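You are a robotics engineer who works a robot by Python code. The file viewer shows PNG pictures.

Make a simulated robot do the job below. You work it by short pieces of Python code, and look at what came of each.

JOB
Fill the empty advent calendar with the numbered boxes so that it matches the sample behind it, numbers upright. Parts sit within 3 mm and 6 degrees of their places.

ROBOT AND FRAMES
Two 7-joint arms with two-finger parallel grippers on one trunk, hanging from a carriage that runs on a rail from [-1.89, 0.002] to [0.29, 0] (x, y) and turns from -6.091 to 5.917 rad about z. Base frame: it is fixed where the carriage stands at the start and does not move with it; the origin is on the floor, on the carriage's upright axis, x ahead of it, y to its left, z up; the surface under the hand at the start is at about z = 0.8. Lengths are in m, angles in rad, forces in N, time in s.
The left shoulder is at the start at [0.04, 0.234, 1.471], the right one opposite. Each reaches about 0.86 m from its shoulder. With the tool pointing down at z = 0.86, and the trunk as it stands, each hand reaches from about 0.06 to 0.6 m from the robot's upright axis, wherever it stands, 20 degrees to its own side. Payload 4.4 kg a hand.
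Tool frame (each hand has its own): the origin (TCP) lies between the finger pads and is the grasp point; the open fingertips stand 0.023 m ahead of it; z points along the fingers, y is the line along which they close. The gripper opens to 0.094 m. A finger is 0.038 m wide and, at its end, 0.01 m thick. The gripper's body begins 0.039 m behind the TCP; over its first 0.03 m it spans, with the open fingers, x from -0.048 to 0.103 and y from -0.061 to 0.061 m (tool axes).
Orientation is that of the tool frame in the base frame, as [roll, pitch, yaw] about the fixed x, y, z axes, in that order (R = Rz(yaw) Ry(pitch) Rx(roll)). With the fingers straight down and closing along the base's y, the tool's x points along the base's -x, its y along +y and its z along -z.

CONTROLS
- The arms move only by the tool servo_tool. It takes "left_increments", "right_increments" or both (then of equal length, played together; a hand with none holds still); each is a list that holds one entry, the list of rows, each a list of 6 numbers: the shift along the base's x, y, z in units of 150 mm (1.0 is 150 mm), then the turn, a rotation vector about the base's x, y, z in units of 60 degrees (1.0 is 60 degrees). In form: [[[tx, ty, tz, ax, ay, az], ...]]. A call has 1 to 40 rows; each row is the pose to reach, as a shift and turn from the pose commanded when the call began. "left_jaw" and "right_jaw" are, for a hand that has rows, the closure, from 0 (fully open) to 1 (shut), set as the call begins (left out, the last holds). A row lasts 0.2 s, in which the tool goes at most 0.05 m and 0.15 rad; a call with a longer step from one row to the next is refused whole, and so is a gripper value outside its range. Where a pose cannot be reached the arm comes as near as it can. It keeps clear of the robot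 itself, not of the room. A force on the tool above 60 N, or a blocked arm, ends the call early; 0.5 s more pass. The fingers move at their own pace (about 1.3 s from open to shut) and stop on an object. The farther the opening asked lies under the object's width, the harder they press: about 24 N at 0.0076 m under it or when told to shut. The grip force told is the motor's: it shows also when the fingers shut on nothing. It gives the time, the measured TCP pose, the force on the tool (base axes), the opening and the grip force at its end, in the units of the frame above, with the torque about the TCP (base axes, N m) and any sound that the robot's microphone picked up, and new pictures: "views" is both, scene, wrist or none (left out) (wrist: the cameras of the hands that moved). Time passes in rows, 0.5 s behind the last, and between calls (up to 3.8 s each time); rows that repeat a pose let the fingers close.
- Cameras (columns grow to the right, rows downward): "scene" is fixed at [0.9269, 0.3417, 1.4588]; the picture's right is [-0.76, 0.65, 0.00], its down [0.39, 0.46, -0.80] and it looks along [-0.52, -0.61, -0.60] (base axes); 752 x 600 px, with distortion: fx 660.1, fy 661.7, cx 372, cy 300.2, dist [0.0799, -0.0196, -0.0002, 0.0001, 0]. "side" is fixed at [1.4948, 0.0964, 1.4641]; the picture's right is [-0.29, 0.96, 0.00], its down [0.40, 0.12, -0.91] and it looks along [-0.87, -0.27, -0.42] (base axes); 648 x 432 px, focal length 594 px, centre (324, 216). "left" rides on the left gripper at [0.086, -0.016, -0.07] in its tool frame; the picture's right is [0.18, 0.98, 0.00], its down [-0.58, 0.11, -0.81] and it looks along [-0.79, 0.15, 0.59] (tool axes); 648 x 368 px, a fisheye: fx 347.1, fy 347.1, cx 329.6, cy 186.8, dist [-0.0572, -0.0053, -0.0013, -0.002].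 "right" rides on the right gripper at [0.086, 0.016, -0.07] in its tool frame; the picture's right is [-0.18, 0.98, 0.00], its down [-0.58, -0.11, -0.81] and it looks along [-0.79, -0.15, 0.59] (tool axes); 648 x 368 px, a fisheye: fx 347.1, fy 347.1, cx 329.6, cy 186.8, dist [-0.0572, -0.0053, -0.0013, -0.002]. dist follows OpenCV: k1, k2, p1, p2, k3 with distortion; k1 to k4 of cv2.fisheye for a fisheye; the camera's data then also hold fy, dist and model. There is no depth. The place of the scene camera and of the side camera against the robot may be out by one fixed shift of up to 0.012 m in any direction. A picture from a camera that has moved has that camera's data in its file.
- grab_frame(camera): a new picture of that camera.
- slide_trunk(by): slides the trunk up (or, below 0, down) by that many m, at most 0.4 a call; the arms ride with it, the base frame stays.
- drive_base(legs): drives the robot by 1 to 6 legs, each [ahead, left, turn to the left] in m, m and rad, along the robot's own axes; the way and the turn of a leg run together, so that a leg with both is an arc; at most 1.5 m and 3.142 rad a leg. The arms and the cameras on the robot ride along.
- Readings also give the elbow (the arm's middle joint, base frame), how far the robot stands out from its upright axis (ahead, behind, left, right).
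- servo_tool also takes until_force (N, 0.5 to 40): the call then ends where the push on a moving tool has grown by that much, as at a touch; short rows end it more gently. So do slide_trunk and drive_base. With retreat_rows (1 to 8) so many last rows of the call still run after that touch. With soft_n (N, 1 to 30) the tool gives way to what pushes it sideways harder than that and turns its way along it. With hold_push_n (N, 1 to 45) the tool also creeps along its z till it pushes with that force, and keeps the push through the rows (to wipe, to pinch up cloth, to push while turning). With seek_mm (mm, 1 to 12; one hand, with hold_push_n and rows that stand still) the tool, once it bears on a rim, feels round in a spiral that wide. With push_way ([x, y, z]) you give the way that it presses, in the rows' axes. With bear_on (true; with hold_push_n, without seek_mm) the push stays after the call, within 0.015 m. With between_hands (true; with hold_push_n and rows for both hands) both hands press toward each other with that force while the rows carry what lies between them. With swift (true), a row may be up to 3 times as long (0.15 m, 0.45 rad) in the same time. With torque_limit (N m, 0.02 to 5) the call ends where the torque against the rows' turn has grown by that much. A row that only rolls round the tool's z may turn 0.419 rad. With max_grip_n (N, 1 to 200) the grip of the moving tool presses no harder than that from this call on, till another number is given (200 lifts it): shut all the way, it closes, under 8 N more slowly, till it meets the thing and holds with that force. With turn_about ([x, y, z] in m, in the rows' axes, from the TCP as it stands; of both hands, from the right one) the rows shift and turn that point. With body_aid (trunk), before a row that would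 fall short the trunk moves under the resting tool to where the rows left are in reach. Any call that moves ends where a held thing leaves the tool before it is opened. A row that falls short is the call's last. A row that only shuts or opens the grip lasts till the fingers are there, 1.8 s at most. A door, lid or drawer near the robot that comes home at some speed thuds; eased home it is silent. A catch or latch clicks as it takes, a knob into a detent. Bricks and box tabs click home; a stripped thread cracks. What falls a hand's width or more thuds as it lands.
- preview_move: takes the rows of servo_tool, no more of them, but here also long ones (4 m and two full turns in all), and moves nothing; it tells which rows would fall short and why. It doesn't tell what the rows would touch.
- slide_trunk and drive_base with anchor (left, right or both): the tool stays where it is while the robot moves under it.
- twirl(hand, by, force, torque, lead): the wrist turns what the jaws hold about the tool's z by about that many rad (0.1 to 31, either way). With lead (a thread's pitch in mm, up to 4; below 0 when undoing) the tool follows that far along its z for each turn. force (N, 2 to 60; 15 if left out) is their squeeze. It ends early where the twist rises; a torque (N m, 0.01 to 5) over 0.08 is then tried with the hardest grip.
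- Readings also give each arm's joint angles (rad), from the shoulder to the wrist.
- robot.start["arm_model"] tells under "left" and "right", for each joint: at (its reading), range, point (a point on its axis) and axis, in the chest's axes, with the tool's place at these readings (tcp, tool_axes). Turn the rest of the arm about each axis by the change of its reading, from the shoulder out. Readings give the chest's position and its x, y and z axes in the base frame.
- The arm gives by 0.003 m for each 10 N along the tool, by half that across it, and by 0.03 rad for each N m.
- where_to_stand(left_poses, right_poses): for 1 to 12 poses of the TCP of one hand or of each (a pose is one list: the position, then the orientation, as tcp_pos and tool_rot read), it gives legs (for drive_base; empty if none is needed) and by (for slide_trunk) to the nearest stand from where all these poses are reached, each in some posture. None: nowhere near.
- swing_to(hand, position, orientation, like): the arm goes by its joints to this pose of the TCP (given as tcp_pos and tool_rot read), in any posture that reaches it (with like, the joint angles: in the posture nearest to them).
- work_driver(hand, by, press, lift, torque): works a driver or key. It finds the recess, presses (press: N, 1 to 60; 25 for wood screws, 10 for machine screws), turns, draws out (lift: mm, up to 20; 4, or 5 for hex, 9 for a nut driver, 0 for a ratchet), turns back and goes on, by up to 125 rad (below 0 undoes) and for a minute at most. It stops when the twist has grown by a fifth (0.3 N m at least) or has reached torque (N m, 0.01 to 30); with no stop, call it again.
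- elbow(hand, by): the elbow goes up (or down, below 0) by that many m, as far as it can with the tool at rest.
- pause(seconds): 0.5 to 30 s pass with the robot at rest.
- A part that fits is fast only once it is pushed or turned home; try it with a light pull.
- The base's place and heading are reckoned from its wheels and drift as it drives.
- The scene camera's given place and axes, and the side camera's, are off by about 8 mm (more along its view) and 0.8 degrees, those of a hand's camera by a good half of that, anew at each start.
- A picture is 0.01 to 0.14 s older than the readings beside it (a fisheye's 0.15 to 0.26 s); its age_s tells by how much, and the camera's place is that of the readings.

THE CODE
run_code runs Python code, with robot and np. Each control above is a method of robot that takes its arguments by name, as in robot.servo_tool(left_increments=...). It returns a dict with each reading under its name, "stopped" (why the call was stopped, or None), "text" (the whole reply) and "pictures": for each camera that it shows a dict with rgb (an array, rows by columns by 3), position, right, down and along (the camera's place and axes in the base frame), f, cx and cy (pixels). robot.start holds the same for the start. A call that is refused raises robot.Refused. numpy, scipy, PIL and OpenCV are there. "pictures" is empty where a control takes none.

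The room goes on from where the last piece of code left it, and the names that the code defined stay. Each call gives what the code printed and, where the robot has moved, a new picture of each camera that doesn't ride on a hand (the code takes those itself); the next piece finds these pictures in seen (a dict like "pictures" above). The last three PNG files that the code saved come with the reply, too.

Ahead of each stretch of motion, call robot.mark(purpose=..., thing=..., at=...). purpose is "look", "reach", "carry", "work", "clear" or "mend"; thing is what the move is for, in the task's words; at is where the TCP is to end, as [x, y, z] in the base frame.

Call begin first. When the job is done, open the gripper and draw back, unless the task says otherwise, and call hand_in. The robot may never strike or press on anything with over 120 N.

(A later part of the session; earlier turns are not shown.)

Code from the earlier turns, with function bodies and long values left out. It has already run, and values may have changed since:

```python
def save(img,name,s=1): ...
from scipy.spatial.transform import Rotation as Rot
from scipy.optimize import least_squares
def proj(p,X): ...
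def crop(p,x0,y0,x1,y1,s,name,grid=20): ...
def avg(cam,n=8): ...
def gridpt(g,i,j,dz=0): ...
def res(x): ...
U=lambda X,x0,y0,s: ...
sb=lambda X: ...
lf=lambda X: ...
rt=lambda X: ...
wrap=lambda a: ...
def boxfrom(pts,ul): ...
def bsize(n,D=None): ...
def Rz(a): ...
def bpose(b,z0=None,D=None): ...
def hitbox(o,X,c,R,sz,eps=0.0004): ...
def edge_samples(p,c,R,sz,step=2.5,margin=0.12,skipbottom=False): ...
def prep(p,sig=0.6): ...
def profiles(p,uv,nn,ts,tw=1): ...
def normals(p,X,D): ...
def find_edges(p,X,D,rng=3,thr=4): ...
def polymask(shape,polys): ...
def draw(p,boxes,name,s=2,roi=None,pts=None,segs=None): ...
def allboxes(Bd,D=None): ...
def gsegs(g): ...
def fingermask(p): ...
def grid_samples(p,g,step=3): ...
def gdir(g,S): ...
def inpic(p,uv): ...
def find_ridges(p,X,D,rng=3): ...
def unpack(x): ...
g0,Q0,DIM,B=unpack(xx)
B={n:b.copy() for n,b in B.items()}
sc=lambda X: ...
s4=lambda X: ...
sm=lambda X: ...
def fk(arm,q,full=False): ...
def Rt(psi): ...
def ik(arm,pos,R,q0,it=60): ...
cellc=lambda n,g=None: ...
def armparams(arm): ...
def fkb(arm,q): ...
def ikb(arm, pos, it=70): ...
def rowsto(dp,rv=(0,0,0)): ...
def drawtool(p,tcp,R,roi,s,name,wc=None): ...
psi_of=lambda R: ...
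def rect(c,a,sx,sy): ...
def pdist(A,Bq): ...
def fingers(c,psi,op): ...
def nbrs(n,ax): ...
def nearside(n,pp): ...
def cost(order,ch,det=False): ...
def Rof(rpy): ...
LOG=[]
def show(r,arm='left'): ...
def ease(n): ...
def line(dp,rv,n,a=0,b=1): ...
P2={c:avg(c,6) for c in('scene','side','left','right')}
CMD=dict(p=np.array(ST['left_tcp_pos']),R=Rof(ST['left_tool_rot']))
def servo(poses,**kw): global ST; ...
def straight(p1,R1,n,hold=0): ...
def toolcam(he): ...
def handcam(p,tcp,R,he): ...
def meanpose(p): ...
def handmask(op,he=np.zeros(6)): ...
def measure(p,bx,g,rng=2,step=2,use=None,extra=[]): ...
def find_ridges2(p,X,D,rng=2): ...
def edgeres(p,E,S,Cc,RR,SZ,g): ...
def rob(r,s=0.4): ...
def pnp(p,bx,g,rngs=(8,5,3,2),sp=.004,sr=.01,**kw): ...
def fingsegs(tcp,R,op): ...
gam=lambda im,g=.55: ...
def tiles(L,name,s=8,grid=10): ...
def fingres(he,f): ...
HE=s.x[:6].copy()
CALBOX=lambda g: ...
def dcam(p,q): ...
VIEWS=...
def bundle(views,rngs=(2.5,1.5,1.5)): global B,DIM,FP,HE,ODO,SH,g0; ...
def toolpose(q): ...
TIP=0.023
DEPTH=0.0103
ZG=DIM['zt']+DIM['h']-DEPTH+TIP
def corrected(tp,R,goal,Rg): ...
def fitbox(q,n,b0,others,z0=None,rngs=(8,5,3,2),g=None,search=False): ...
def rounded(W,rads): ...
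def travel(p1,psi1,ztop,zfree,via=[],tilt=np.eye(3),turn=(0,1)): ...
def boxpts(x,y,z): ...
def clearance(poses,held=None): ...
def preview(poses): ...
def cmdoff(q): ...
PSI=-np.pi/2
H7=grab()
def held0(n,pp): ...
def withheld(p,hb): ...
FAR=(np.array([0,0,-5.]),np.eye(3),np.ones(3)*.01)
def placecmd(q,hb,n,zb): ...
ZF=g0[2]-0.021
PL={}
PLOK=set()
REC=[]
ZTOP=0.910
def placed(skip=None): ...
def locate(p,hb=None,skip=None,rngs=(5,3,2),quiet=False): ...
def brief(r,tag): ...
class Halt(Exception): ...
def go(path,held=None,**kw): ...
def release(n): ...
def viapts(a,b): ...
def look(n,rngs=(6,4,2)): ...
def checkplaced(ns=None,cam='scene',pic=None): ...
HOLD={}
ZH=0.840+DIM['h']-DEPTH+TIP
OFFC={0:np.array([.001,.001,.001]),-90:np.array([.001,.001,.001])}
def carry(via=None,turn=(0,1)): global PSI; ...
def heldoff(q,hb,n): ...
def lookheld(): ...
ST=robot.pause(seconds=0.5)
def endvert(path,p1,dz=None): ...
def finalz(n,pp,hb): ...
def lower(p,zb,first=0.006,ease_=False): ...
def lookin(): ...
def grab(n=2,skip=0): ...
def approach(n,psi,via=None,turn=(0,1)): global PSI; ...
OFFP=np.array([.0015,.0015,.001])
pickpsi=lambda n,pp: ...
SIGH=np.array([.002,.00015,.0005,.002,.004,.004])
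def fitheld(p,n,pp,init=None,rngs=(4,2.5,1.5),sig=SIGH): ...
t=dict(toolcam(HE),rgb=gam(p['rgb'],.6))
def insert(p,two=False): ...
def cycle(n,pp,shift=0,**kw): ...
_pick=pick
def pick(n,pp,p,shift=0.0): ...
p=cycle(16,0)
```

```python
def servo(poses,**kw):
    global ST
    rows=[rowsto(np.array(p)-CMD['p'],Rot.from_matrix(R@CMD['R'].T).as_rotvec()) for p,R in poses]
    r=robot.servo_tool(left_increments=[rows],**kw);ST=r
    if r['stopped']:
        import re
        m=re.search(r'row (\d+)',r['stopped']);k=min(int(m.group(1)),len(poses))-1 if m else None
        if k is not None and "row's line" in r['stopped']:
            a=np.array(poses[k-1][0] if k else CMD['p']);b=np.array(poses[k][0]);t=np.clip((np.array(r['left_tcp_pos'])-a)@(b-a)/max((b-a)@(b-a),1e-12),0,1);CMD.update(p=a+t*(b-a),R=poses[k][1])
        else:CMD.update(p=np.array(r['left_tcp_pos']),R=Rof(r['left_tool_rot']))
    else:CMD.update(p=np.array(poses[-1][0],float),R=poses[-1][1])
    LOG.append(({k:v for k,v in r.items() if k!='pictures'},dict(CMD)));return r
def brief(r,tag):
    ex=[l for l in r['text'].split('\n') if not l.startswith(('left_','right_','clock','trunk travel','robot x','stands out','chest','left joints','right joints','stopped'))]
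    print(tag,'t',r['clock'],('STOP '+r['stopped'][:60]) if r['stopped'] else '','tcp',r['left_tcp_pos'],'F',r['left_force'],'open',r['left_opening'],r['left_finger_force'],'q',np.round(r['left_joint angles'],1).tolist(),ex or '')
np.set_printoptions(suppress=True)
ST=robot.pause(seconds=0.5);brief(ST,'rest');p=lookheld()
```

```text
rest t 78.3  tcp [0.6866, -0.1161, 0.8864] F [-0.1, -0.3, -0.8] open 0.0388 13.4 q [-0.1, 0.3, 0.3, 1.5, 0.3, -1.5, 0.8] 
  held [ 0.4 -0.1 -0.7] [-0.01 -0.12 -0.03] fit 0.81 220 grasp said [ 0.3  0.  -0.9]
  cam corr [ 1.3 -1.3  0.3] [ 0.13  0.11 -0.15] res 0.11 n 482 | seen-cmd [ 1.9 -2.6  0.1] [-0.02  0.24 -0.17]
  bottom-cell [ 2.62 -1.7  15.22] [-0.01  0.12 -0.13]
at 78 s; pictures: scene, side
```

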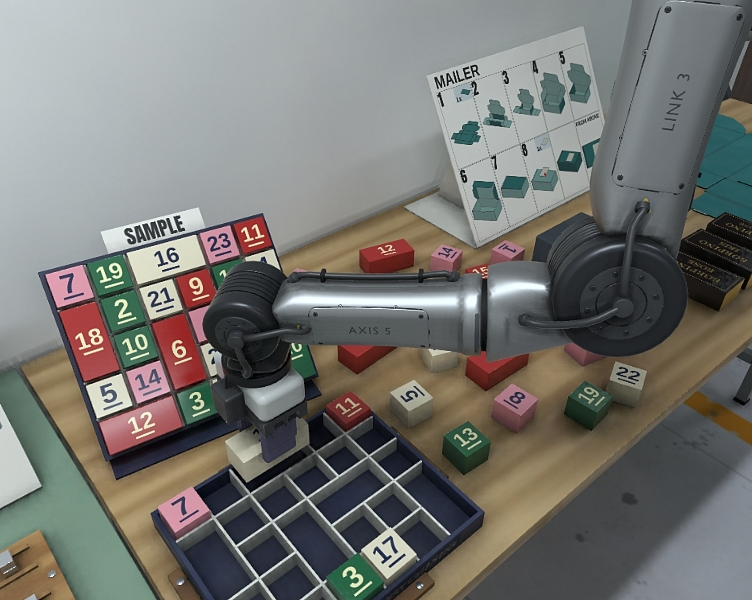

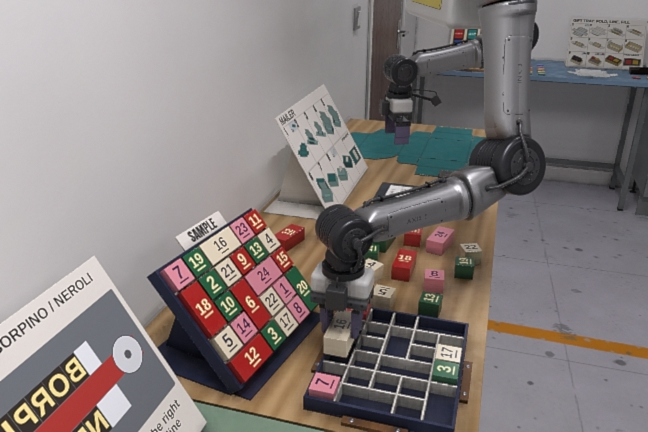

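```python
def settled(p):
    """tool pose seen in the picture, with the height the arm has come to rest at"""
    tp,R=toolpose(p['cam']);zs=0.6*meanpose(p)[0][2]+0.4*p['cmd']['p'][2]-0.0004
    tp=tp.copy();tp[2]=(tp[2]+zs)/2 if tp[2]<zs+.0005 else zs+.0002
    return tp,R
def placecmd(p,hb,n,zb):
    tp,R=settled(p);Rb=R@hb[1];dR=Rz(g0[3])@Rb.T;bot=R@hb[0]-Rb[:,2]*DIM['h']/2
    rv=Rot.from_matrix(dR).as_rotvec();rv[:2]*=0.6;dR=Rot.from_rotvec(rv).as_matrix()
    goal=np.r_[cellc(n)[:2],zb]-dR@bot;return CMD['p']+goal-tp,dR@CMD['R'],goal
def lower(p,zb,first=0.006,ease_=False):
    n=HOLD['n'];p1,R1,goal=placecmd(p,p['hb'],n,zb);z0=CMD['p'][2];d=z0-p1[2]
    zs=[z0-min(first,d*.5)]+([p1[2]+.001] if ease_ else [])+[p1[2]]
    robot.mark(purpose='carry',thing=f'box {n}',at=[float(v) for v in goal])
    r=servo([(np.r_[p1[:2],z],R1) for z in zs],until_force=5);brief(r,'down');return r
def pick(n,pp,p,shift=0.0):
    global OFFP
    tp,R=settled(p);psi=np.radians(pp)+B[n][2];Rg=Rt(psi);OFFP=0.5*OFFP+0.5*(CMD['p']-tp)
    goal=np.r_[B[n][:2],ZG]+Rg[:,0]*shift;p1,R1=corrected(tp,R,goal,Rg)
    rv=Rot.from_matrix(R1@CMD['R'].T).as_rotvec();rv[:2]*=.5;R1=Rot.from_rotvec(rv).as_matrix()@CMD['R']
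    robot.mark(purpose='reach',thing=f'box {n}',at=[float(v) for v in goal])
    go([(np.r_[p1[:2],CMD['p'][2]-.012],R1),(p1,R1)],until_force=4)
    p=grab(1);q=locate(p,skip=n,rngs=(4,2),quiet=True);b,fr,k=fitbox(q,n,B[n],[],rngs=(4,2));tp,R=toolpose(q);e=(np.r_[b[:2],ZG]-tp)@R
    if fr<.5 or abs(e[1])>.004 or abs(e[0]+shift)>.003 or not -.002<e[2]<.0045:print(e,fr);draw(q,allboxes({**B,n:b}),'bad.png',2);raise Halt('box not between the fingers')
    r=servo([(p1,R1)],left_jaw=1.0,max_grip_n=15);brief(r,'grip')
    if not .036<r['left_opening']<.0415:raise Halt('bad grip')
    HOLD.update(n=n,pp=pp,at=B.pop(n));x=np.array([e[0],0,0,0,0,0])
    p=grab();prep(p);c0,Rb=held0(n,pp);q=locate(p,(c0+x[:3],Rb,bsize(n)),rngs=(3,2),quiet=True);tp,R=toolpose(q)
    x[2]=tp[2]-ZG;x[3:5]=(R.T@Rot.from_matrix(Rt(psi_of(R))@R.T).as_rotvec())[:2]*[0,1]
    x2,hb,fr2,k,E,sd=fitheld(p,n,pp,init=x,sig=np.array([.002,.00015,.0002 if p['res'][1]>150 else .0006,.002,.002,.004]))
    print('  before closing',(e*1e3).round(1),'%.2f'%fr,'gripped: z %.1f'%(x[2]*1e3),'fit',(x2[:3]*1e3).round(1),np.degrees(x2[3:]).round(2),'%.2f'%fr2,'n',p['res'][1]);HOLD['x']=x2
_carry=carry
def carry(**kw):
    p=_carry(**kw);o=CMD['p']-settled(p)[0];pp=HOLD['pp'];OFFC[pp]=0.4*OFFC[pp]+0.6*o;return p
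OFFC[0]=np.array([-.0015,.0024,.0003]);OFFC[-90]=np.array([-.002,.002,.0004]);OFFP=np.array([0,.002,.0007])
insert(p);release(16)
p=cycle(6,-90);save(p['img'],'o1.png')
```

```text
down t 79.3  tcp [0.6833, -0.1147, 0.8738] F [0.9, -0.2, -0.3] open 0.0388 13.1 q [-0.1, 0.2, 0.3, 1.5, 0.3, -1.4, 0.8] 
  held [ 0.4 -0.1 -0.8] [-0.   -0.16 -0.08] fit 0.88 218 grasp said [ 0.3  0.  -0.9]
  cam corr [ 0.8 -0.9  0.5] [ 0.08  0.15 -0.08] res 0.11 n 521 | seen-cmd [ 0.7 -2.5  0.6] [ 0.02  0.38 -0.3 ]
  bottom-cell [-1.36  0.13  3.85] [ 0.03  0.14 -0.09]
down t 81.3 STOP stopped in row 2 (left hand): the force on the tool changed  tcp [0.6834, -0.1137, 0.8501] F [0.6, 0.4, 0.7] open 0.0388 13.0 q [-0.1, 0.2, 0.3, 1.4, 0.3, -1.4, 0.8] 
  cam corr [ 1.  -1.5 -0.6] [ 0.1   0.1  -0.17] res 0.08 n 478 | seen-cmd [ 0.7 -2.3 -0.3] [-0.07  0.03 -0.16]
  in cell: bottom-cell [  0.31   0.17 -21.02] [-0.08 -0.29  0.15]
  planned depth -20.9
open t 82.0  tcp [0.6834, -0.1137, 0.85] F [-0.6, -0.2, 0.2] open 0.0537 0.0 q [-0.1, 0.2, 0.3, 1.4, 0.3, -1.4, 0.8] 
over 6 (10) t 84.3  tcp [0.465, -0.2033, 0.8775] F [0.4, 0.0, 0.2] open 0.0537 0.1 q [-0.2, -0.1, 0.0, 1.7, -0.1, -1.5, 1.2] 
  cam corr [-2.9 -2.   0.7] [ 0.13 -0.09 -0.28] res 0.24 n 559 | seen-cmd [-0.7 -2.9  1.3] [-0.26 -0.24 -0.27]
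  box 6 moved [-0.5 -0.4] -0.4 fit 0.87 216
  placed 16 scene [-0.8  0.4] 0.2 fit 0.98 104
grip t 87.0  tcp [0.4641, -0.2042, 0.8458] F [0.2, 0.6, -0.4] open 0.0387 13.0 q [-0.2, -0.1, 0.0, 1.6, -0.1, -1.4, 1.2] 
  before closing [-0.5  0.6  0.8] 0.67 gripped: z -0.8 fit [-0.9 -0.  -0.6] [ 0.03 -0.17 -0.27] 0.56 n 522
over cell 6 (18) t 90.9  tcp [0.707, -0.0036, 0.8852] F [0.2, 0.6, -0.2] open 0.0386 12.9 q [-0.4, 0.8, -0.0, 1.6, 0.7, -1.1, -0.4] 
  held [-0.5  0.  -0.4] [ 0.04 -0.31 -0.15] fit 0.72 231 grasp said [-0.9 -0.  -0.6]
  cam corr [ 0.6 -0.7  0.7] [ 0.08  0.1  -0.3 ] res 0.19 n 755 | seen-cmd [ 1.8 -2.7  0.4] [-0.06  0.32 -0.11]
  bottom-cell [-0.4  -0.4  14.92] [-0.36  0.37  0.05]
at 91 s; pictures: scene, side, o1.png
```

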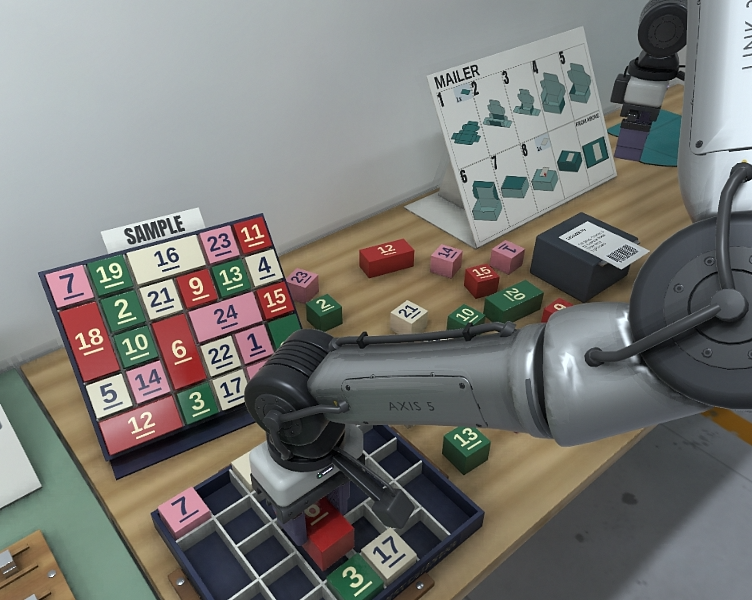

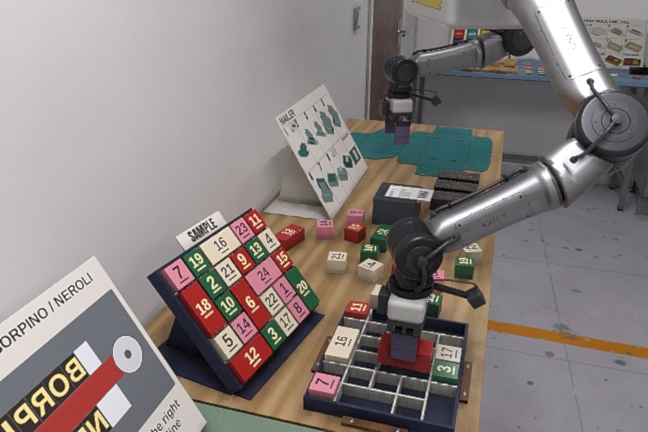

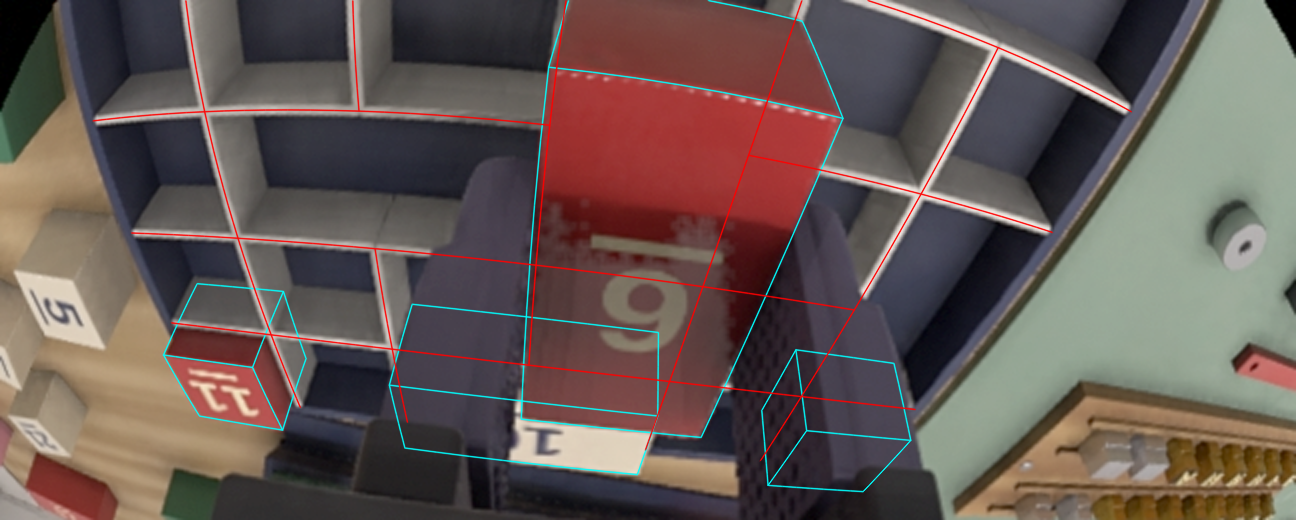

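```python
insert(p,two=True);release(6)
ZH=g0[2]+0.005+DIM['h']-DEPTH+TIP
def carry(via=None,turn=(0,1)):
    global PSI
    n,pp=HOLD['n'],HOLD['pp'];psi=np.radians(pp)+g0[3];x=HOLD['x']
    goal=np.r_[cellc(n)[:2],ZH]-Rt(psi)@x[:3];p1=goal+OFFC[pp]
    via=viapts(CMD['p'],goal) if via is None else via
    path=travel(p1+[0,0,.021],psi,ZTOP,0.886,via,turn=turn);R=path[-1][1];path+=[(p1+[0,0,h],R) for h in(.010,.003,0)]
    robot.mark(purpose='carry',thing=f'box {n}',at=[float(v) for v in np.r_[goal[:2],ZF+DIM['h']-DEPTH+TIP]])
    r=go(path,held=max(bsize(n)[:2]));PSI=psi;brief(r,f'over cell {n} ({len(path)})')
    if r['left_force'][2]>4:raise Halt('touch over the cell')
    p=lookheld();o=CMD['p']-settled(p)[0];OFFC[pp]=0.5*OFFC[pp]+0.5*o;return p
def insert(p):
    n,pp=HOLD['n'],HOLD['pp'];HOLD['hb']=p['hb'];e,a=heldoff(p['cam'],p['hb'],n);first=.002
    if np.abs(e[:2]).max()>.002:
        r=lower(p,g0[2]+.002,first=.002)
        if r['stopped']:raise Halt('touched above the cell')
        p=lookheld();HOLD['hb']=p['hb'];first=.001
    zb=finalz(n,pp,p['hb']);r=lower(p,zb,first=first);p2,e=lookin();HOLD['last']=p2
    zs=e[2]+settled(p2)[0][2]-toolpose(p2['cam'])[0][2];print('  planned depth %.1f reached %.1f'%((zb-g0[2])*1e3,zs*1e3))
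    if zs>zb-g0[2]+.003 or np.abs(e[:2]).max()>.002:save(gam(p2['rgb'],.7),'bad.png',2);raise Halt('not in')
p=cycle(18,-90);save(p['img'],'o1.png')
```

```text
down t 92.0  tcp [0.7058, -0.0015, 0.8747] F [-0.7, 0.3, 0.2] open 0.0386 12.8 q [-0.4, 0.7, -0.0, 1.5, 0.7, -1.1, -0.4] 
  held [-0.5 -0.  -0.3] [ 0.05 -0.25 -0.21] fit 0.70 227 grasp said [-0.9 -0.  -0.6]
  cam corr [ 0.4 -0.9 -0.4] [ 0.03  0.05 -0.27] res 0.18 n 767 | seen-cmd [ 1.4 -1.7 -0.2] [ 0.09  0.19 -0.03]
  bottom-cell [-0.36  1.14  3.02] [0.06 0.02 0.14]
down t 93.4  tcp [0.705, -0.0044, 0.8508] F [0.2, 0.3, -0.2] open 0.0386 13.0 q [-0.4, 0.7, -0.1, 1.4, 0.7, -1.1, -0.5] 
  cam corr [ 2.1 -0.3  2.8] [-0.04  0.09 -0.27] res 0.18 n 733 | seen-cmd [ 1.5 -2.8  3. ] [0.05 0.23 0.11]
  in cell: bottom-cell [  0.04  -1.14 -17.76] [-0.01  0.05  0.13]
  planned depth -21.0
Traceback (most recent call last):
  File "code41", line 2, in <module>
    insert(p,two=True);release(6)
    ~~~~~~^^^^^^^^^^^^
  File "code37", line 11, in insert
    if e[2]>zb-g0[2]+.003 or np.abs(e[:2]).max()>.002:save(gam(p2['rgb'],.7),'bad.png',2);raise Halt('not in')
                                                                                          ^^^^^^^^^^^^^^^^^^^^
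Halt: not in
at 93 s; pictures: scene, side, bad.png
```

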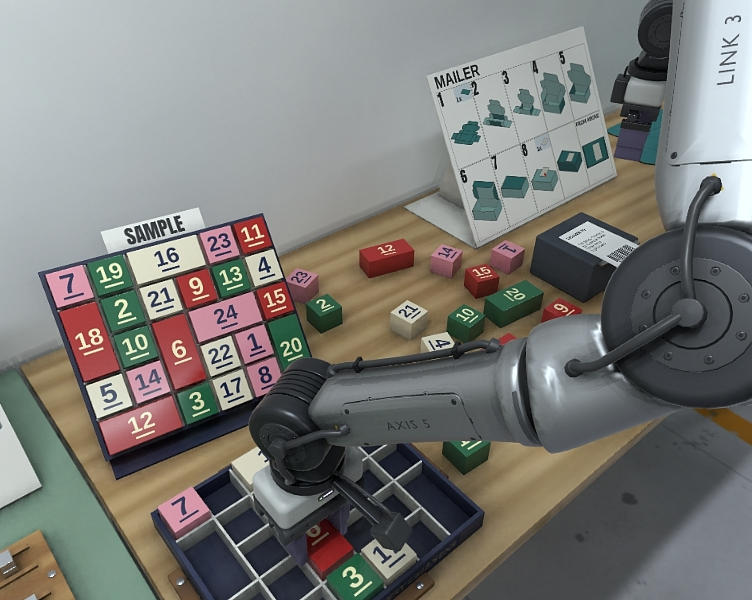

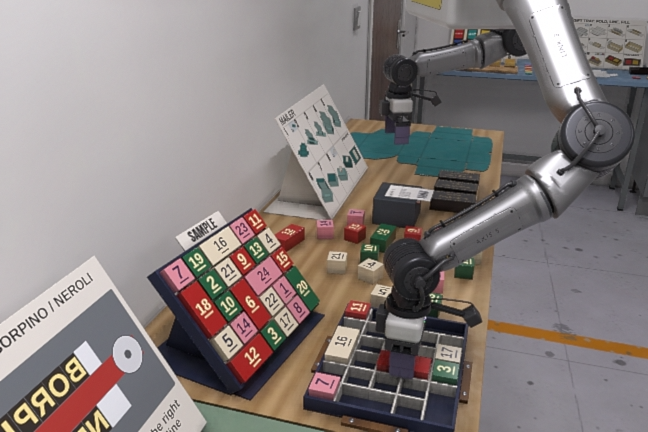

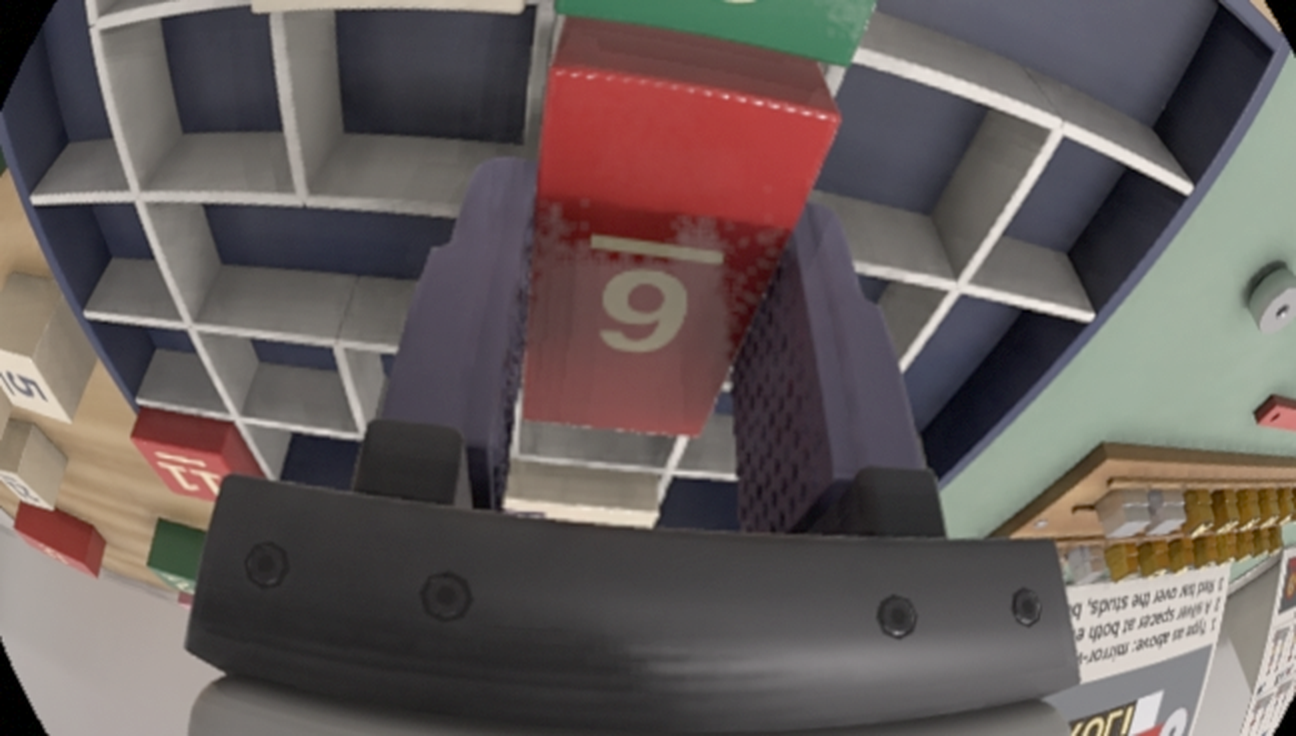

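```python
release(6)
ZH=g0[2]+0.005+DIM['h']-DEPTH+TIP
def carry(via=None,turn=(0,1)):
    global PSI
    n,pp=HOLD['n'],HOLD['pp'];psi=np.radians(pp)+g0[3];x=HOLD['x']
    goal=np.r_[cellc(n)[:2],ZH]-Rt(psi)@x[:3];p1=goal+OFFC[pp]
    via=viapts(CMD['p'],goal) if via is None else via
    path=travel(p1+[0,0,.021],psi,ZTOP,0.886,via,turn=turn);R=path[-1][1];path+=[(p1+[0,0,h],R) for h in(.010,.003,0)]
    robot.mark(purpose='carry',thing=f'box {n}',at=[float(v) for v in np.r_[goal[:2],ZF+DIM['h']-DEPTH+TIP]])
    r=go(path,held=max(bsize(n)[:2]));PSI=psi;brief(r,f'over cell {n} ({len(path)})')
    if r['left_force'][2]>4:raise Halt('touch over the cell')
    p=lookheld();o=CMD['p']-settled(p)[0];OFFC[pp]=0.5*OFFC[pp]+0.5*o;return p
def placecmd(p,hb,n,zb,gain=0.8):
    tp,R=settled(p);Rb=R@hb[1];dR=Rz(g0[3])@Rb.T;bot=R@hb[0]-Rb[:,2]*DIM['h']/2
    rv=Rot.from_matrix(dR).as_rotvec();rv[:2]*=0.4;rv[2]*=0.8;dR=Rot.from_rotvec(rv).as_matrix()
    e=(tp+bot-cellc(n))[:2];goal=np.r_[cellc(n)[:2]+(1-gain)*np.clip(e,-.0015,.0015),zb]-dR@bot;return CMD['p']+goal-tp,dR@CMD['R'],goal
def insert(p):
    n,pp=HOLD['n'],HOLD['pp'];HOLD['hb']=p['hb'];e,a=heldoff(p['cam'],p['hb'],n);first=.002
    if np.abs(e[:2]).max()>.002:
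        r=lower(p,g0[2]+.002,first=.002)
        if r['stopped']:raise Halt('touched above the cell')
        p=lookheld();HOLD['hb']=p['hb'];first=.001
    zb=finalz(n,pp,p['hb']);r=lower(p,zb,first=first);p2,e=lookin();HOLD['last']=p2
    zs=e[2]+settled(p2)[0][2]-toolpose(p2['cam'])[0][2];print('  planned depth %.1f reached %.1f'%((zb-g0[2])*1e3,zs*1e3))
    if zs>zb-g0[2]+.003 or np.abs(e[:2]).max()>.002:save(gam(p2['rgb'],.7),'bad.png',2);raise Halt('not in')
p=cycle(18,-90);save(p['img'],'o1.png')
```

```text
open t 94.2  tcp [0.7049, -0.0045, 0.8509] F [-0.2, -0.3, 0.1] open 0.0536 0.1 q [-0.4, 0.7, -0.1, 1.4, 0.7, -1.1, -0.5] 
over 18 (16) t 97.8  tcp [0.3481, -0.0632, 0.8769] F [0.0, -0.3, 0.2] open 0.0536 0.1 q [-0.3, 0.5, -0.9, 1.9, 0.1, -1.3, -1.1] 
  cam corr [-0.2 -1.2 -0.6] [-0.04 -0.07 -0.29] res 0.18 n 932 | seen-cmd [-0.2 -2.7 -0.2] [ 0.01 -0.03 -0.16]
  box 18 moved [ 0.1 -0. ] -0.3 fit 0.69 226
  placed 6 scene [-1.2 -0.4] -0.2 fit 1.00 117
grip t 100.7  tcp [0.3474, -0.0637, 0.8468] F [0.4, 0.3, 0.4] open 0.0389 13.6 q [-0.3, 0.5, -0.9, 1.8, 0.1, -1.2, -1.1] 
  before closing [ 0.  -0.2  0.6] 0.82 gripped: z -0.1 fit [-0.3  0.1  0.1] [ 0.03 -0.01 -0.32] 0.65 n 908
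over cell 18 (18) t 104.8  tcp [0.795, -0.0468, 0.8767] F [0.7, -0.4, -0.3] open 0.0388 13.1 q [-0.1, 0.8, -0.1, 1.2, 0.8, -1.1, -0.6] 
  held [-0.5 -0.1  0.4] [ 0.04 -0.11 -0.1 ] fit 0.77 228 grasp said [-0.3  0.1  0.1]
  cam corr [ 1.6 -1.7  0.1] [ 0.2   0.09 -0.3 ] res 0.31 n 526 | seen-cmd [ 2.4 -3.   0. ] [ 0.14  0.16 -0.35]
  bottom-cell [ 0.21 -0.76  5.11] [ 0.03  0.2  -0.25]
at 105 s; pictures: scene, side, o1.png
```

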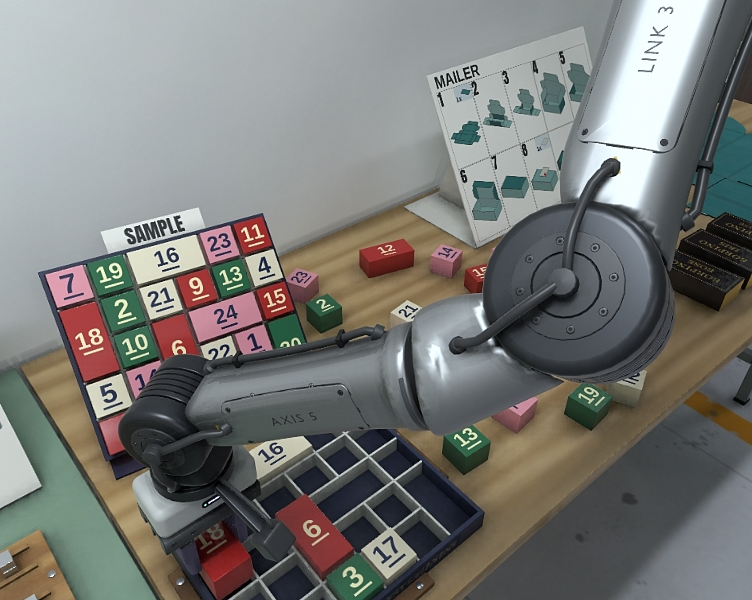

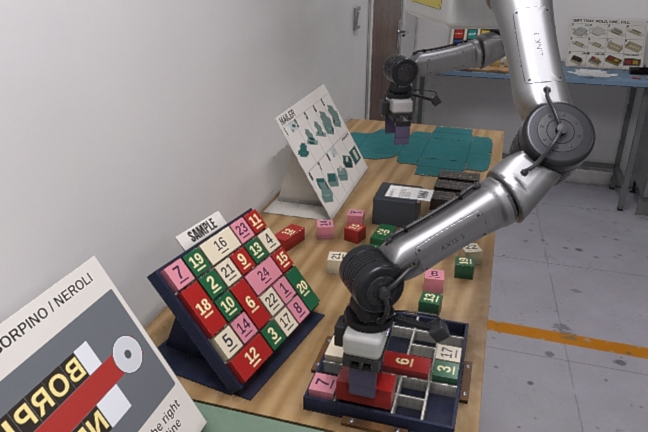

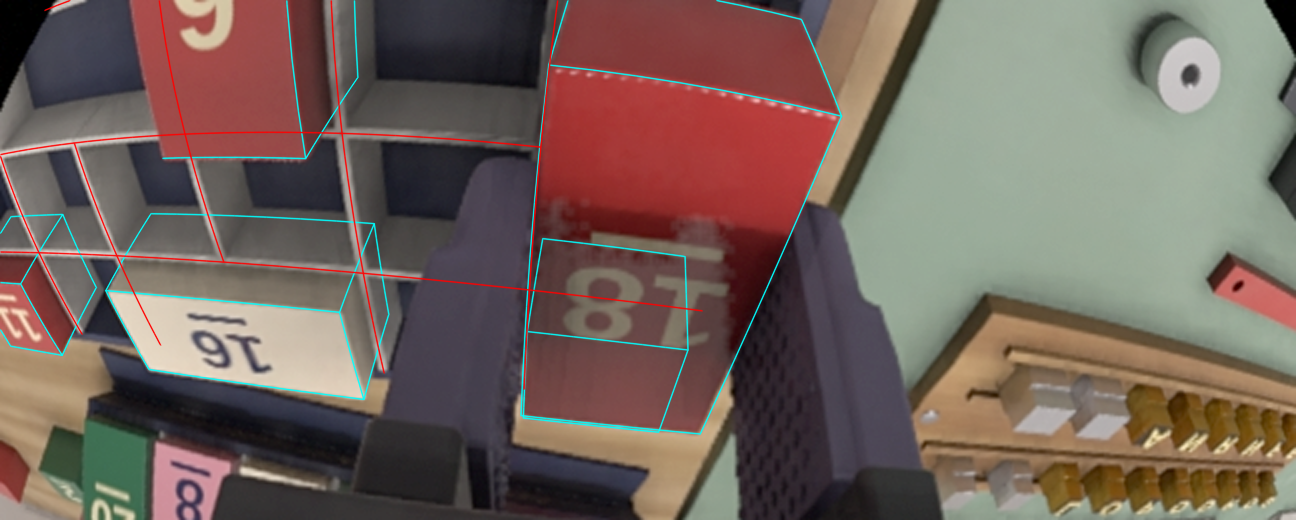

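```python
def fixcam(cam,pic=None):
    v=VIEWS[0 if cam=='scene' else 1]['q'];s=pic or avg(cam,4);q={k:v[k] for k in v if k not in('_f','mask')};q['rgb']=s['rgb'];prep(q);return q
def fitgrid(q,hide):
    g=g0.copy()
    for rng in(2,1.5):
        E,S=measure(q,[FAR]+hide,g,rng,use=[0])
        f=lambda v:np.r_[rob(((proj(q,gridpt(g0+[v[0],v[1],0,v[2],0,0],S[:,0],S[:,1]))-S[:,2:4])*S[:,4:6]).sum(1)),v/[.005,.005,.02]]
        v=least_squares(f,np.zeros(3),x_scale=[.001,.001,.005]).x;g=g0+[v[0],v[1],0,v[2],0,0]
    return v,len(S)
for name,pic in[('start',P2['scene']),('now',None)]:
    q=fixcam('scene',pic);v,k=fitgrid(q,placed() if pic is None else []);print(name,(v[:2]*1e3).round(2),np.degrees(v[2]).round(2),k)
a=fixcam('scene',P2['scene'])['rgb'].astype(int);b=q['rgb'].astype(int)
crop(np.clip(128+3*(b-a),0,255).astype(np.uint8),280,400,520,600,5,'d.png')
```

```text
start [-0.01  0.02] -0.02 492
now [-0.61  0.52] 0.0 270
at 105 s; pictures: d.png
```

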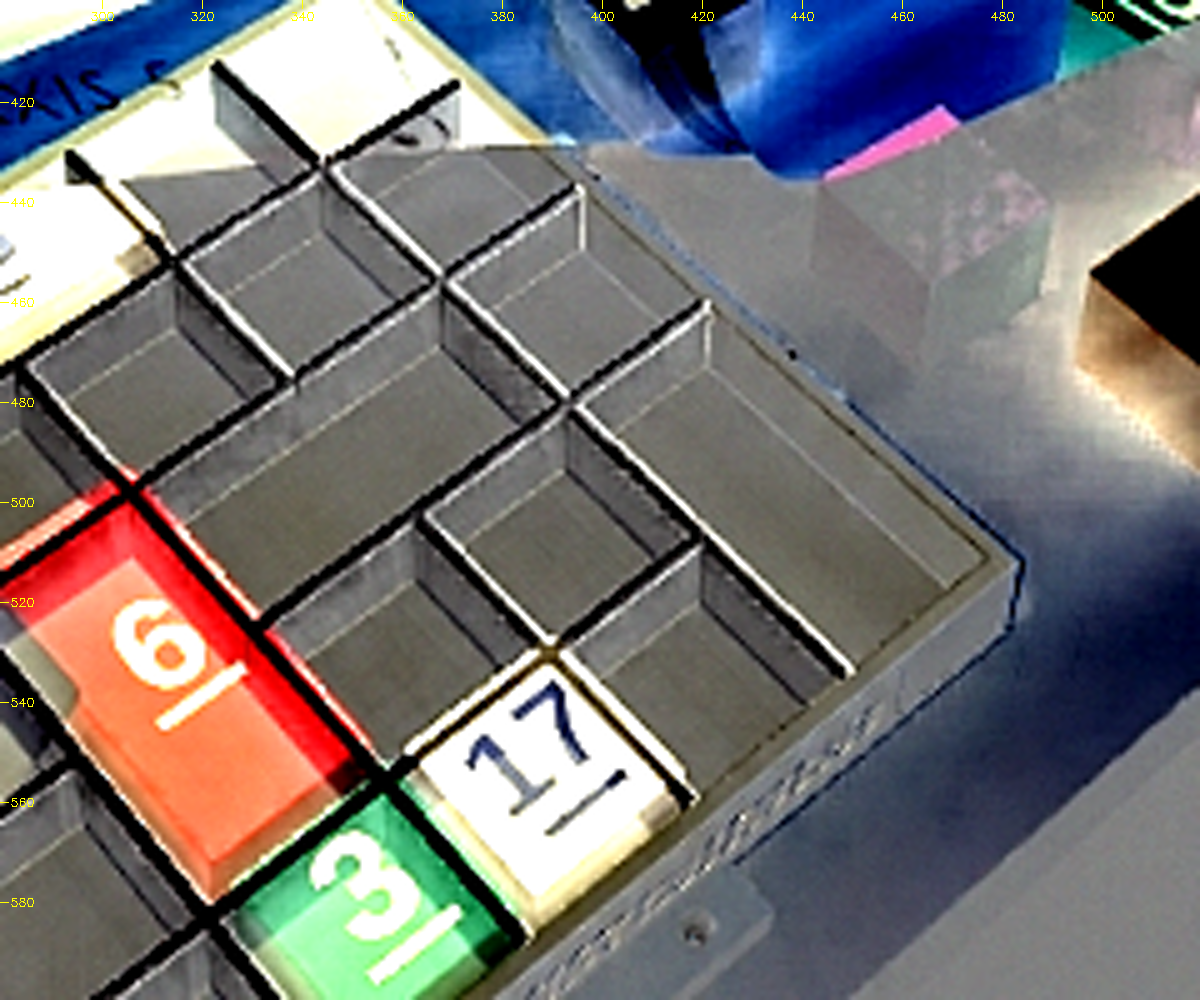

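```python
g0=g0+[v[0],v[1],0,v[2],0,0]
def checkplaced(ns=None,cam='scene',pic=None):
    global g0
    q=fixcam(cam,pic)
    if cam=='scene':
        v,k=fitgrid(q,placed())
        if k>120 and np.abs(v[:2]).max()<.002:
            old=g0.copy();g0=g0+[v[0],v[1],0,v[2],0,0]
            for n in PL:PL[n]=PL[n]+np.r_[(cellc(n)-cellc(n,old))[:2],v[2]]
        print('  calendar shift',(v[:2]*1e3).round(2),np.degrees(v[2]).round(2),k)
    for n in (ns or [m for m in PL if m not in PLOK]):
        b,fr,k=fitbox(q,n,PL[n],placed(n)+[(gridpt(g0,3,2.5,-.011),Rz(g0[3]),np.array([.28,.235,.025]))],z0=ZF,rngs=(2.5,1.5))
        print('  placed',n,cam,((b[:2]-cellc(n)[:2])*1e3).round(1),round(np.degrees(b[2]-g0[3]),1),'fit %.2f %d'%(fr,k))
        if fr>.8 and k>35 and cam=='scene' and np.abs(b[:2]-cellc(n)[:2]).max()<.0018:PL[n]=b;PLOK.add(n)
    return q
p=lookheld();insert(p);release(18)
p=cycle(9,-90);insert(p);release(9)
p=cycle(4,-90);save(p['img'],'o1.png')
```

```text
held [-0.5 -0.1  0.4] [ 0.04 -0.1  -0.09] fit 0.79 228 grasp said [-0.3  0.1  0.1]
  cam corr [ 1.  -0.7 -0.2] [-0.03 -0.01 -0.25] res 0.23 n 551 | seen-cmd [ 1.9 -2.4  0.1] [-0.1   0.06 -0.29]
  bottom-cell [ 0.39 -0.84  5.2 ] [-0.2   0.1  -0.21]
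down t 106.4  tcp [0.794, -0.0475, 0.8499] F [0.3, 0.6, -0.1] open 0.0388 13.2 q [-0.1, 0.7, -0.1, 1.1, 0.8, -1.1, -0.7] 
  cam corr [ 0.9 -0.5  0.9] [-0.07  0.02 -0.2 ] res 0.27 n 553 | seen-cmd [ 1.  -2.3  0.6] [-0.21  0.15  0.06]
  in cell: bottom-cell [ -0.93  -0.25 -20.33] [-0.23  0.15  0.31]
  planned depth -21.0 reached -21.4
open t 107.1  tcp [0.7939, -0.0476, 0.8498] F [-0.5, 0.5, -0.1] open 0.0538 0.0 q [-0.1, 0.7, -0.1, 1.1, 0.8, -1.1, -0.7] 
over 9 (18) t 111.0  tcp [0.2014, -0.0656, 0.8766] F [-0.3, 0.2, 0.7] open 0.0538 0.0 q [-0.6, 0.0, -0.7, 1.8, -0.4, -1.3, 0.3] 
  cam corr [-0.5  0.2 -0.2] [-0.15 -0.08 -0.26] res 0.27 n 492 | seen-cmd [-0.8 -1.4 -0. ] [-0.58 -0.01 -0.36]
  box 9 moved [-0.4 -0. ] -0.9 fit 0.87 254
  calendar shift [ 0.01 -0.  ] 0.01 338
  placed 18 scene [-0.8  0.4] 0.1 fit 0.98 119
grip t 113.9  tcp [0.2043, -0.0676, 0.8469] F [-0.2, -0.2, -0.6] open 0.0389 13.4 q [-0.6, 0.0, -0.7, 1.7, -0.3, -1.2, 0.3] 
  before closing [-0.8 -0.6 -0.2] 0.85 gripped: z -0.6 fit [ 0.1 -0.  -0.8] [ 0.   -0.19 -0.23] 0.63 n 305
over cell 9 (17) t 117.7  tcp [0.6604, -0.0693, 0.8765] F [-0.2, -0.6, -0.2] open 0.0389 12.9 q [-0.3, 0.6, -0.1, 1.6, 0.6, -1.2, -0.3] 
  held [ 0.5  0.2 -0.7] [-0.01 -0.12 -0.05] fit 0.90 198 grasp said [ 0.1 -0.  -0.8]
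  cam corr [ 0.3 -0.   0.5] [ 0.04 -0.1  -0.1 ] res 0.24 n 1007 | seen-cmd [ 1.  -1.7  0.5] [-0.03  0.18 -0.15]
  bottom-cell [-1.14  1.26  5.57] [-0.15  0.17 -0.1 ]
down t 119.7 STOP stopped in row 2 (left hand): the force on the tool changed  tcp [0.6609, -0.0691, 0.8502] F [0.5, 0.8, -0.5] open 0.0389 13.4 q [-0.3, 0.6, -0.1, 1.5, 0.6, -1.2, -0.4] 
  cam corr [ 0.3 -0.7 -1. ] [-0.03  0.04 -0.03] res 0.25 n 952 | seen-cmd [ 0.3 -1.7 -0.5] [-0.03  0.27 -0.2 ]
  in cell: bottom-cell [ -1.     0.32 -21.16] [-0.1   0.19 -0.07]
  planned depth -21.0 reached -21.0
open t 120.5  tcp [0.6609, -0.069, 0.8502] F [-0.3, 0.3, 1.2] open 0.0539 0.1 q [-0.3, 0.6, -0.1, 1.5, 0.6, -1.2, -0.4] 
over 4 (19) t 124.6  tcp [0.3987, -0.1283, 0.8764] F [0.4, -0.9, 0.4] open 0.0539 0.1 q [-0.0, 0.6, -1.0, 1.8, 0.3, -1.3, -1.4] 
  cam corr [-0.7 -2.   0.8] [ 0.05  0.03 -0.28] res 0.20 n 724 | seen-cmd [-0.  -2.6  0.9] [ 0.19 -0.34 -0.31]
  box 4 moved [0.2 0.1] 0.3 fit 0.96 251
  calendar shift [-0.12 -0.01] -0.02 315
  placed 9 scene [-1.   0.2] 0.2 fit 0.97 67
grip t 127.6  tcp [0.3981, -0.1283, 0.8458] F [0.1, 0.2, -0.2] open 0.0386 13.6 q [-0.0, 0.6, -1.0, 1.7, 0.3, -1.2, -1.4] 
  before closing [-1.   0.2  0.6] 0.90 gripped: z -0.2 fit [-1.4 -0.  -0.1] [ 0.    0.24 -0.2 ] 0.56 n 625
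over cell 4 (20) t 131.9  tcp [0.5721, -0.0691, 0.8767] F [1.2, 0.0, -0.2] open 0.0386 13.6 q [-0.4, 0.5, -0.2, 1.8, 0.4, -1.3, -0.2] 
  held [-1.   0.  -0.5] [ 0.02  0.35 -0.23] fit 0.56 200 grasp said [-1.4 -0.  -0.1]
  cam corr [ 0.  -0.1  1.5] [-0.03 -0.01 -0.24] res 0.22 n 994 | seen-cmd [ 0.9 -2.4  2.1] [-0.19  0.19 -0.32]
  bottom-cell [-0.83  0.21  7.67] [ 0.16  0.2  -0.08]
at 132 s; pictures: scene, side, o1.png
```

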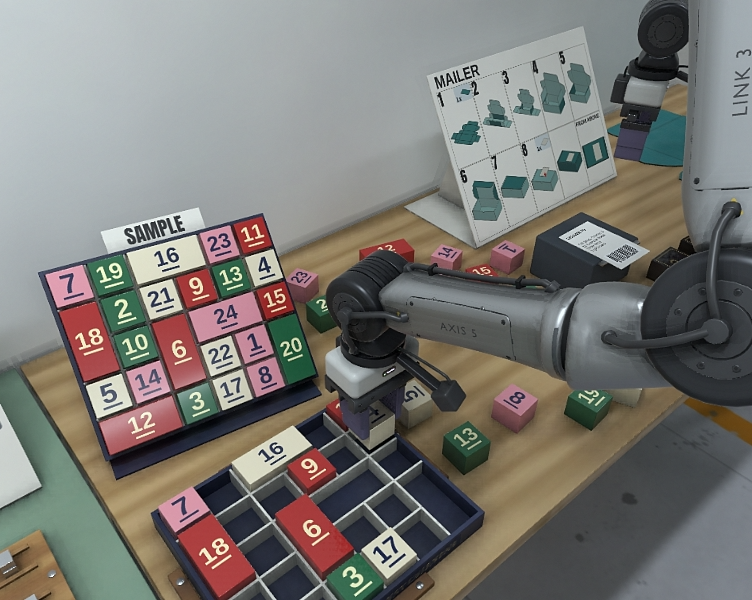

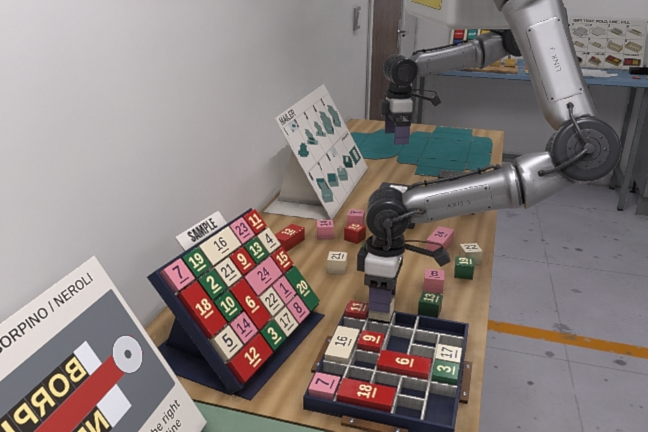

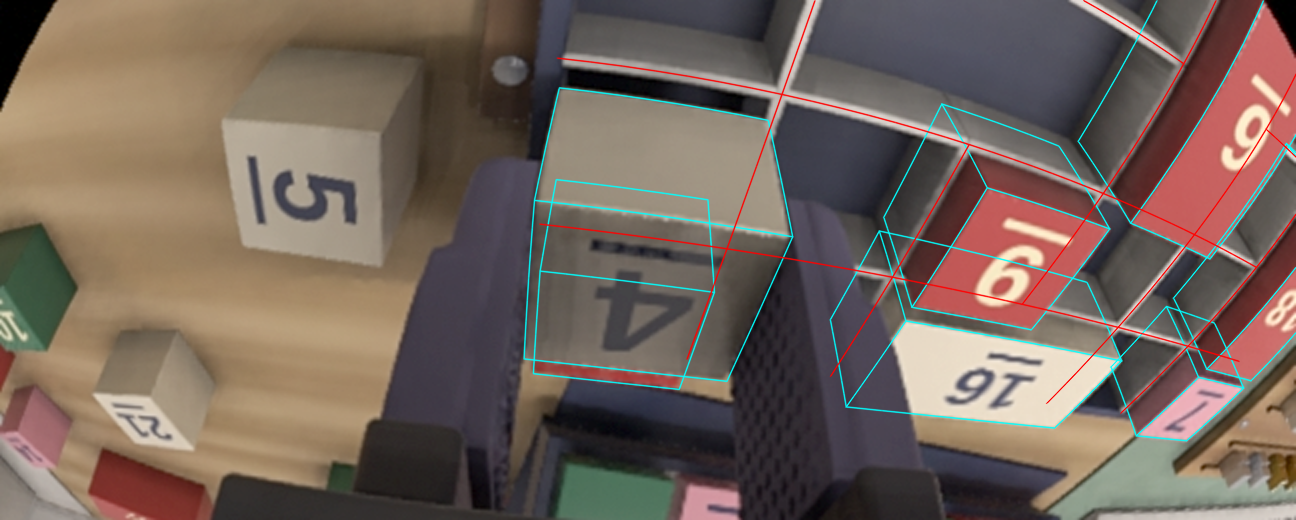

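```python
BIAS=np.array([.0004,0])
def placecmd(p,hb,n,zb,gain=0.9):
    tp,R=settled(p);Rb=R@hb[1];dR=Rz(g0[3])@Rb.T;bot=R@hb[0]-Rb[:,2]*DIM['h']/2
    rv=Rot.from_matrix(dR).as_rotvec();rv[:2]*=0.4;rv[2]*=0.8;dR=Rot.from_rotvec(rv).as_matrix()
    e=(tp+bot-cellc(n))[:2];goal=np.r_[cellc(n)[:2]+BIAS+(1-gain)*np.clip(e,-.0015,.0015),zb]-dR@bot;return CMD['p']+goal-tp,dR@CMD['R'],goal
insert(p);release(4)
p=cycle(22,-90);save(p['img'],'o1.png');print(finalz(22,-90,p['hb'])-g0[2])
```

```text
down t 133.5  tcp [0.5726, -0.07, 0.8499] F [-0.7, 0.0, 0.5] open 0.0386 13.5 q [-0.4, 0.5, -0.2, 1.7, 0.4, -1.2, -0.2] 
  cam corr [ 0.2 -0.1  1.6] [-0.    0.   -0.25] res 0.27 n 973 | seen-cmd [ 1.1 -2.9  2. ] [-0.06  0.27 -0.45]
  in cell: bottom-cell [  0.45  -0.38 -19.12] [ 0.22  0.21 -0.15]
  planned depth -21.0 reached -21.1
open t 134.1  tcp [0.5725, -0.07, 0.8499] F [0.7, 0.3, 0.5] open 0.0537 0.1 q [-0.4, 0.5, -0.2, 1.7, 0.4, -1.2, -0.2] 
over 22 (14) t 137.1  tcp [0.2526, 0.0744, 0.8763] F [-0.6, -0.1, 0.4] open 0.0537 0.1 q [-0.7, 0.5, -0.9, 1.9, -0.3, -1.2, -0.6] 
  cam corr [-1.5 -1.   0.9] [-0.04  0.04 -0.23] res 0.18 n 514 | seen-cmd [-0.7 -2.3  1.4] [-0.06  0.09 -0.35]
  box 22 moved [ 0.  -0.2] -0.1 fit 1.00 254
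  calendar shift [0.01 0.  ] 0.0 303
  placed 4 scene [ 0.3 -0.4] 0.6 fit 1.00 63
grip t 139.9  tcp [0.2533, 0.0727, 0.8469] F [-0.3, -0.5, 0.3] open 0.0388 13.1 q [-0.7, 0.4, -0.9, 1.8, -0.3, -1.1, -0.6] 
  before closing [-1.1 -0.   2.2] 0.87 gripped: z -0.0 fit [-0.9  0.   0. ] [ 0.02 -0.01 -0.27] 0.79 n 464
over cell 22 (16) t 143.4  tcp [0.6619, 0.0217, 0.8754] F [0.0, 0.1, -0.3] open 0.0388 12.9 q [-0.5, 0.8, -0.1, 1.7, 0.7, -1.0, -0.3] 
  held [-1. -0. -0.] [ 0.02  0.11 -0.2 ] fit 0.86 199 grasp said [-0.9  0.   0. ]
  cam corr [ 0.2 -0.6  1.2] [-0.12 -0.03 -0.14] res 0.23 n 1087 | seen-cmd [ 0.9 -1.8  1.5] [-0.07  0.05 -0.11]
  bottom-cell [-0.39  0.3   6.53] [0.03 0.07 0.09]
-0.008875235281851745
at 143 s; pictures: scene, side, o1.png
```

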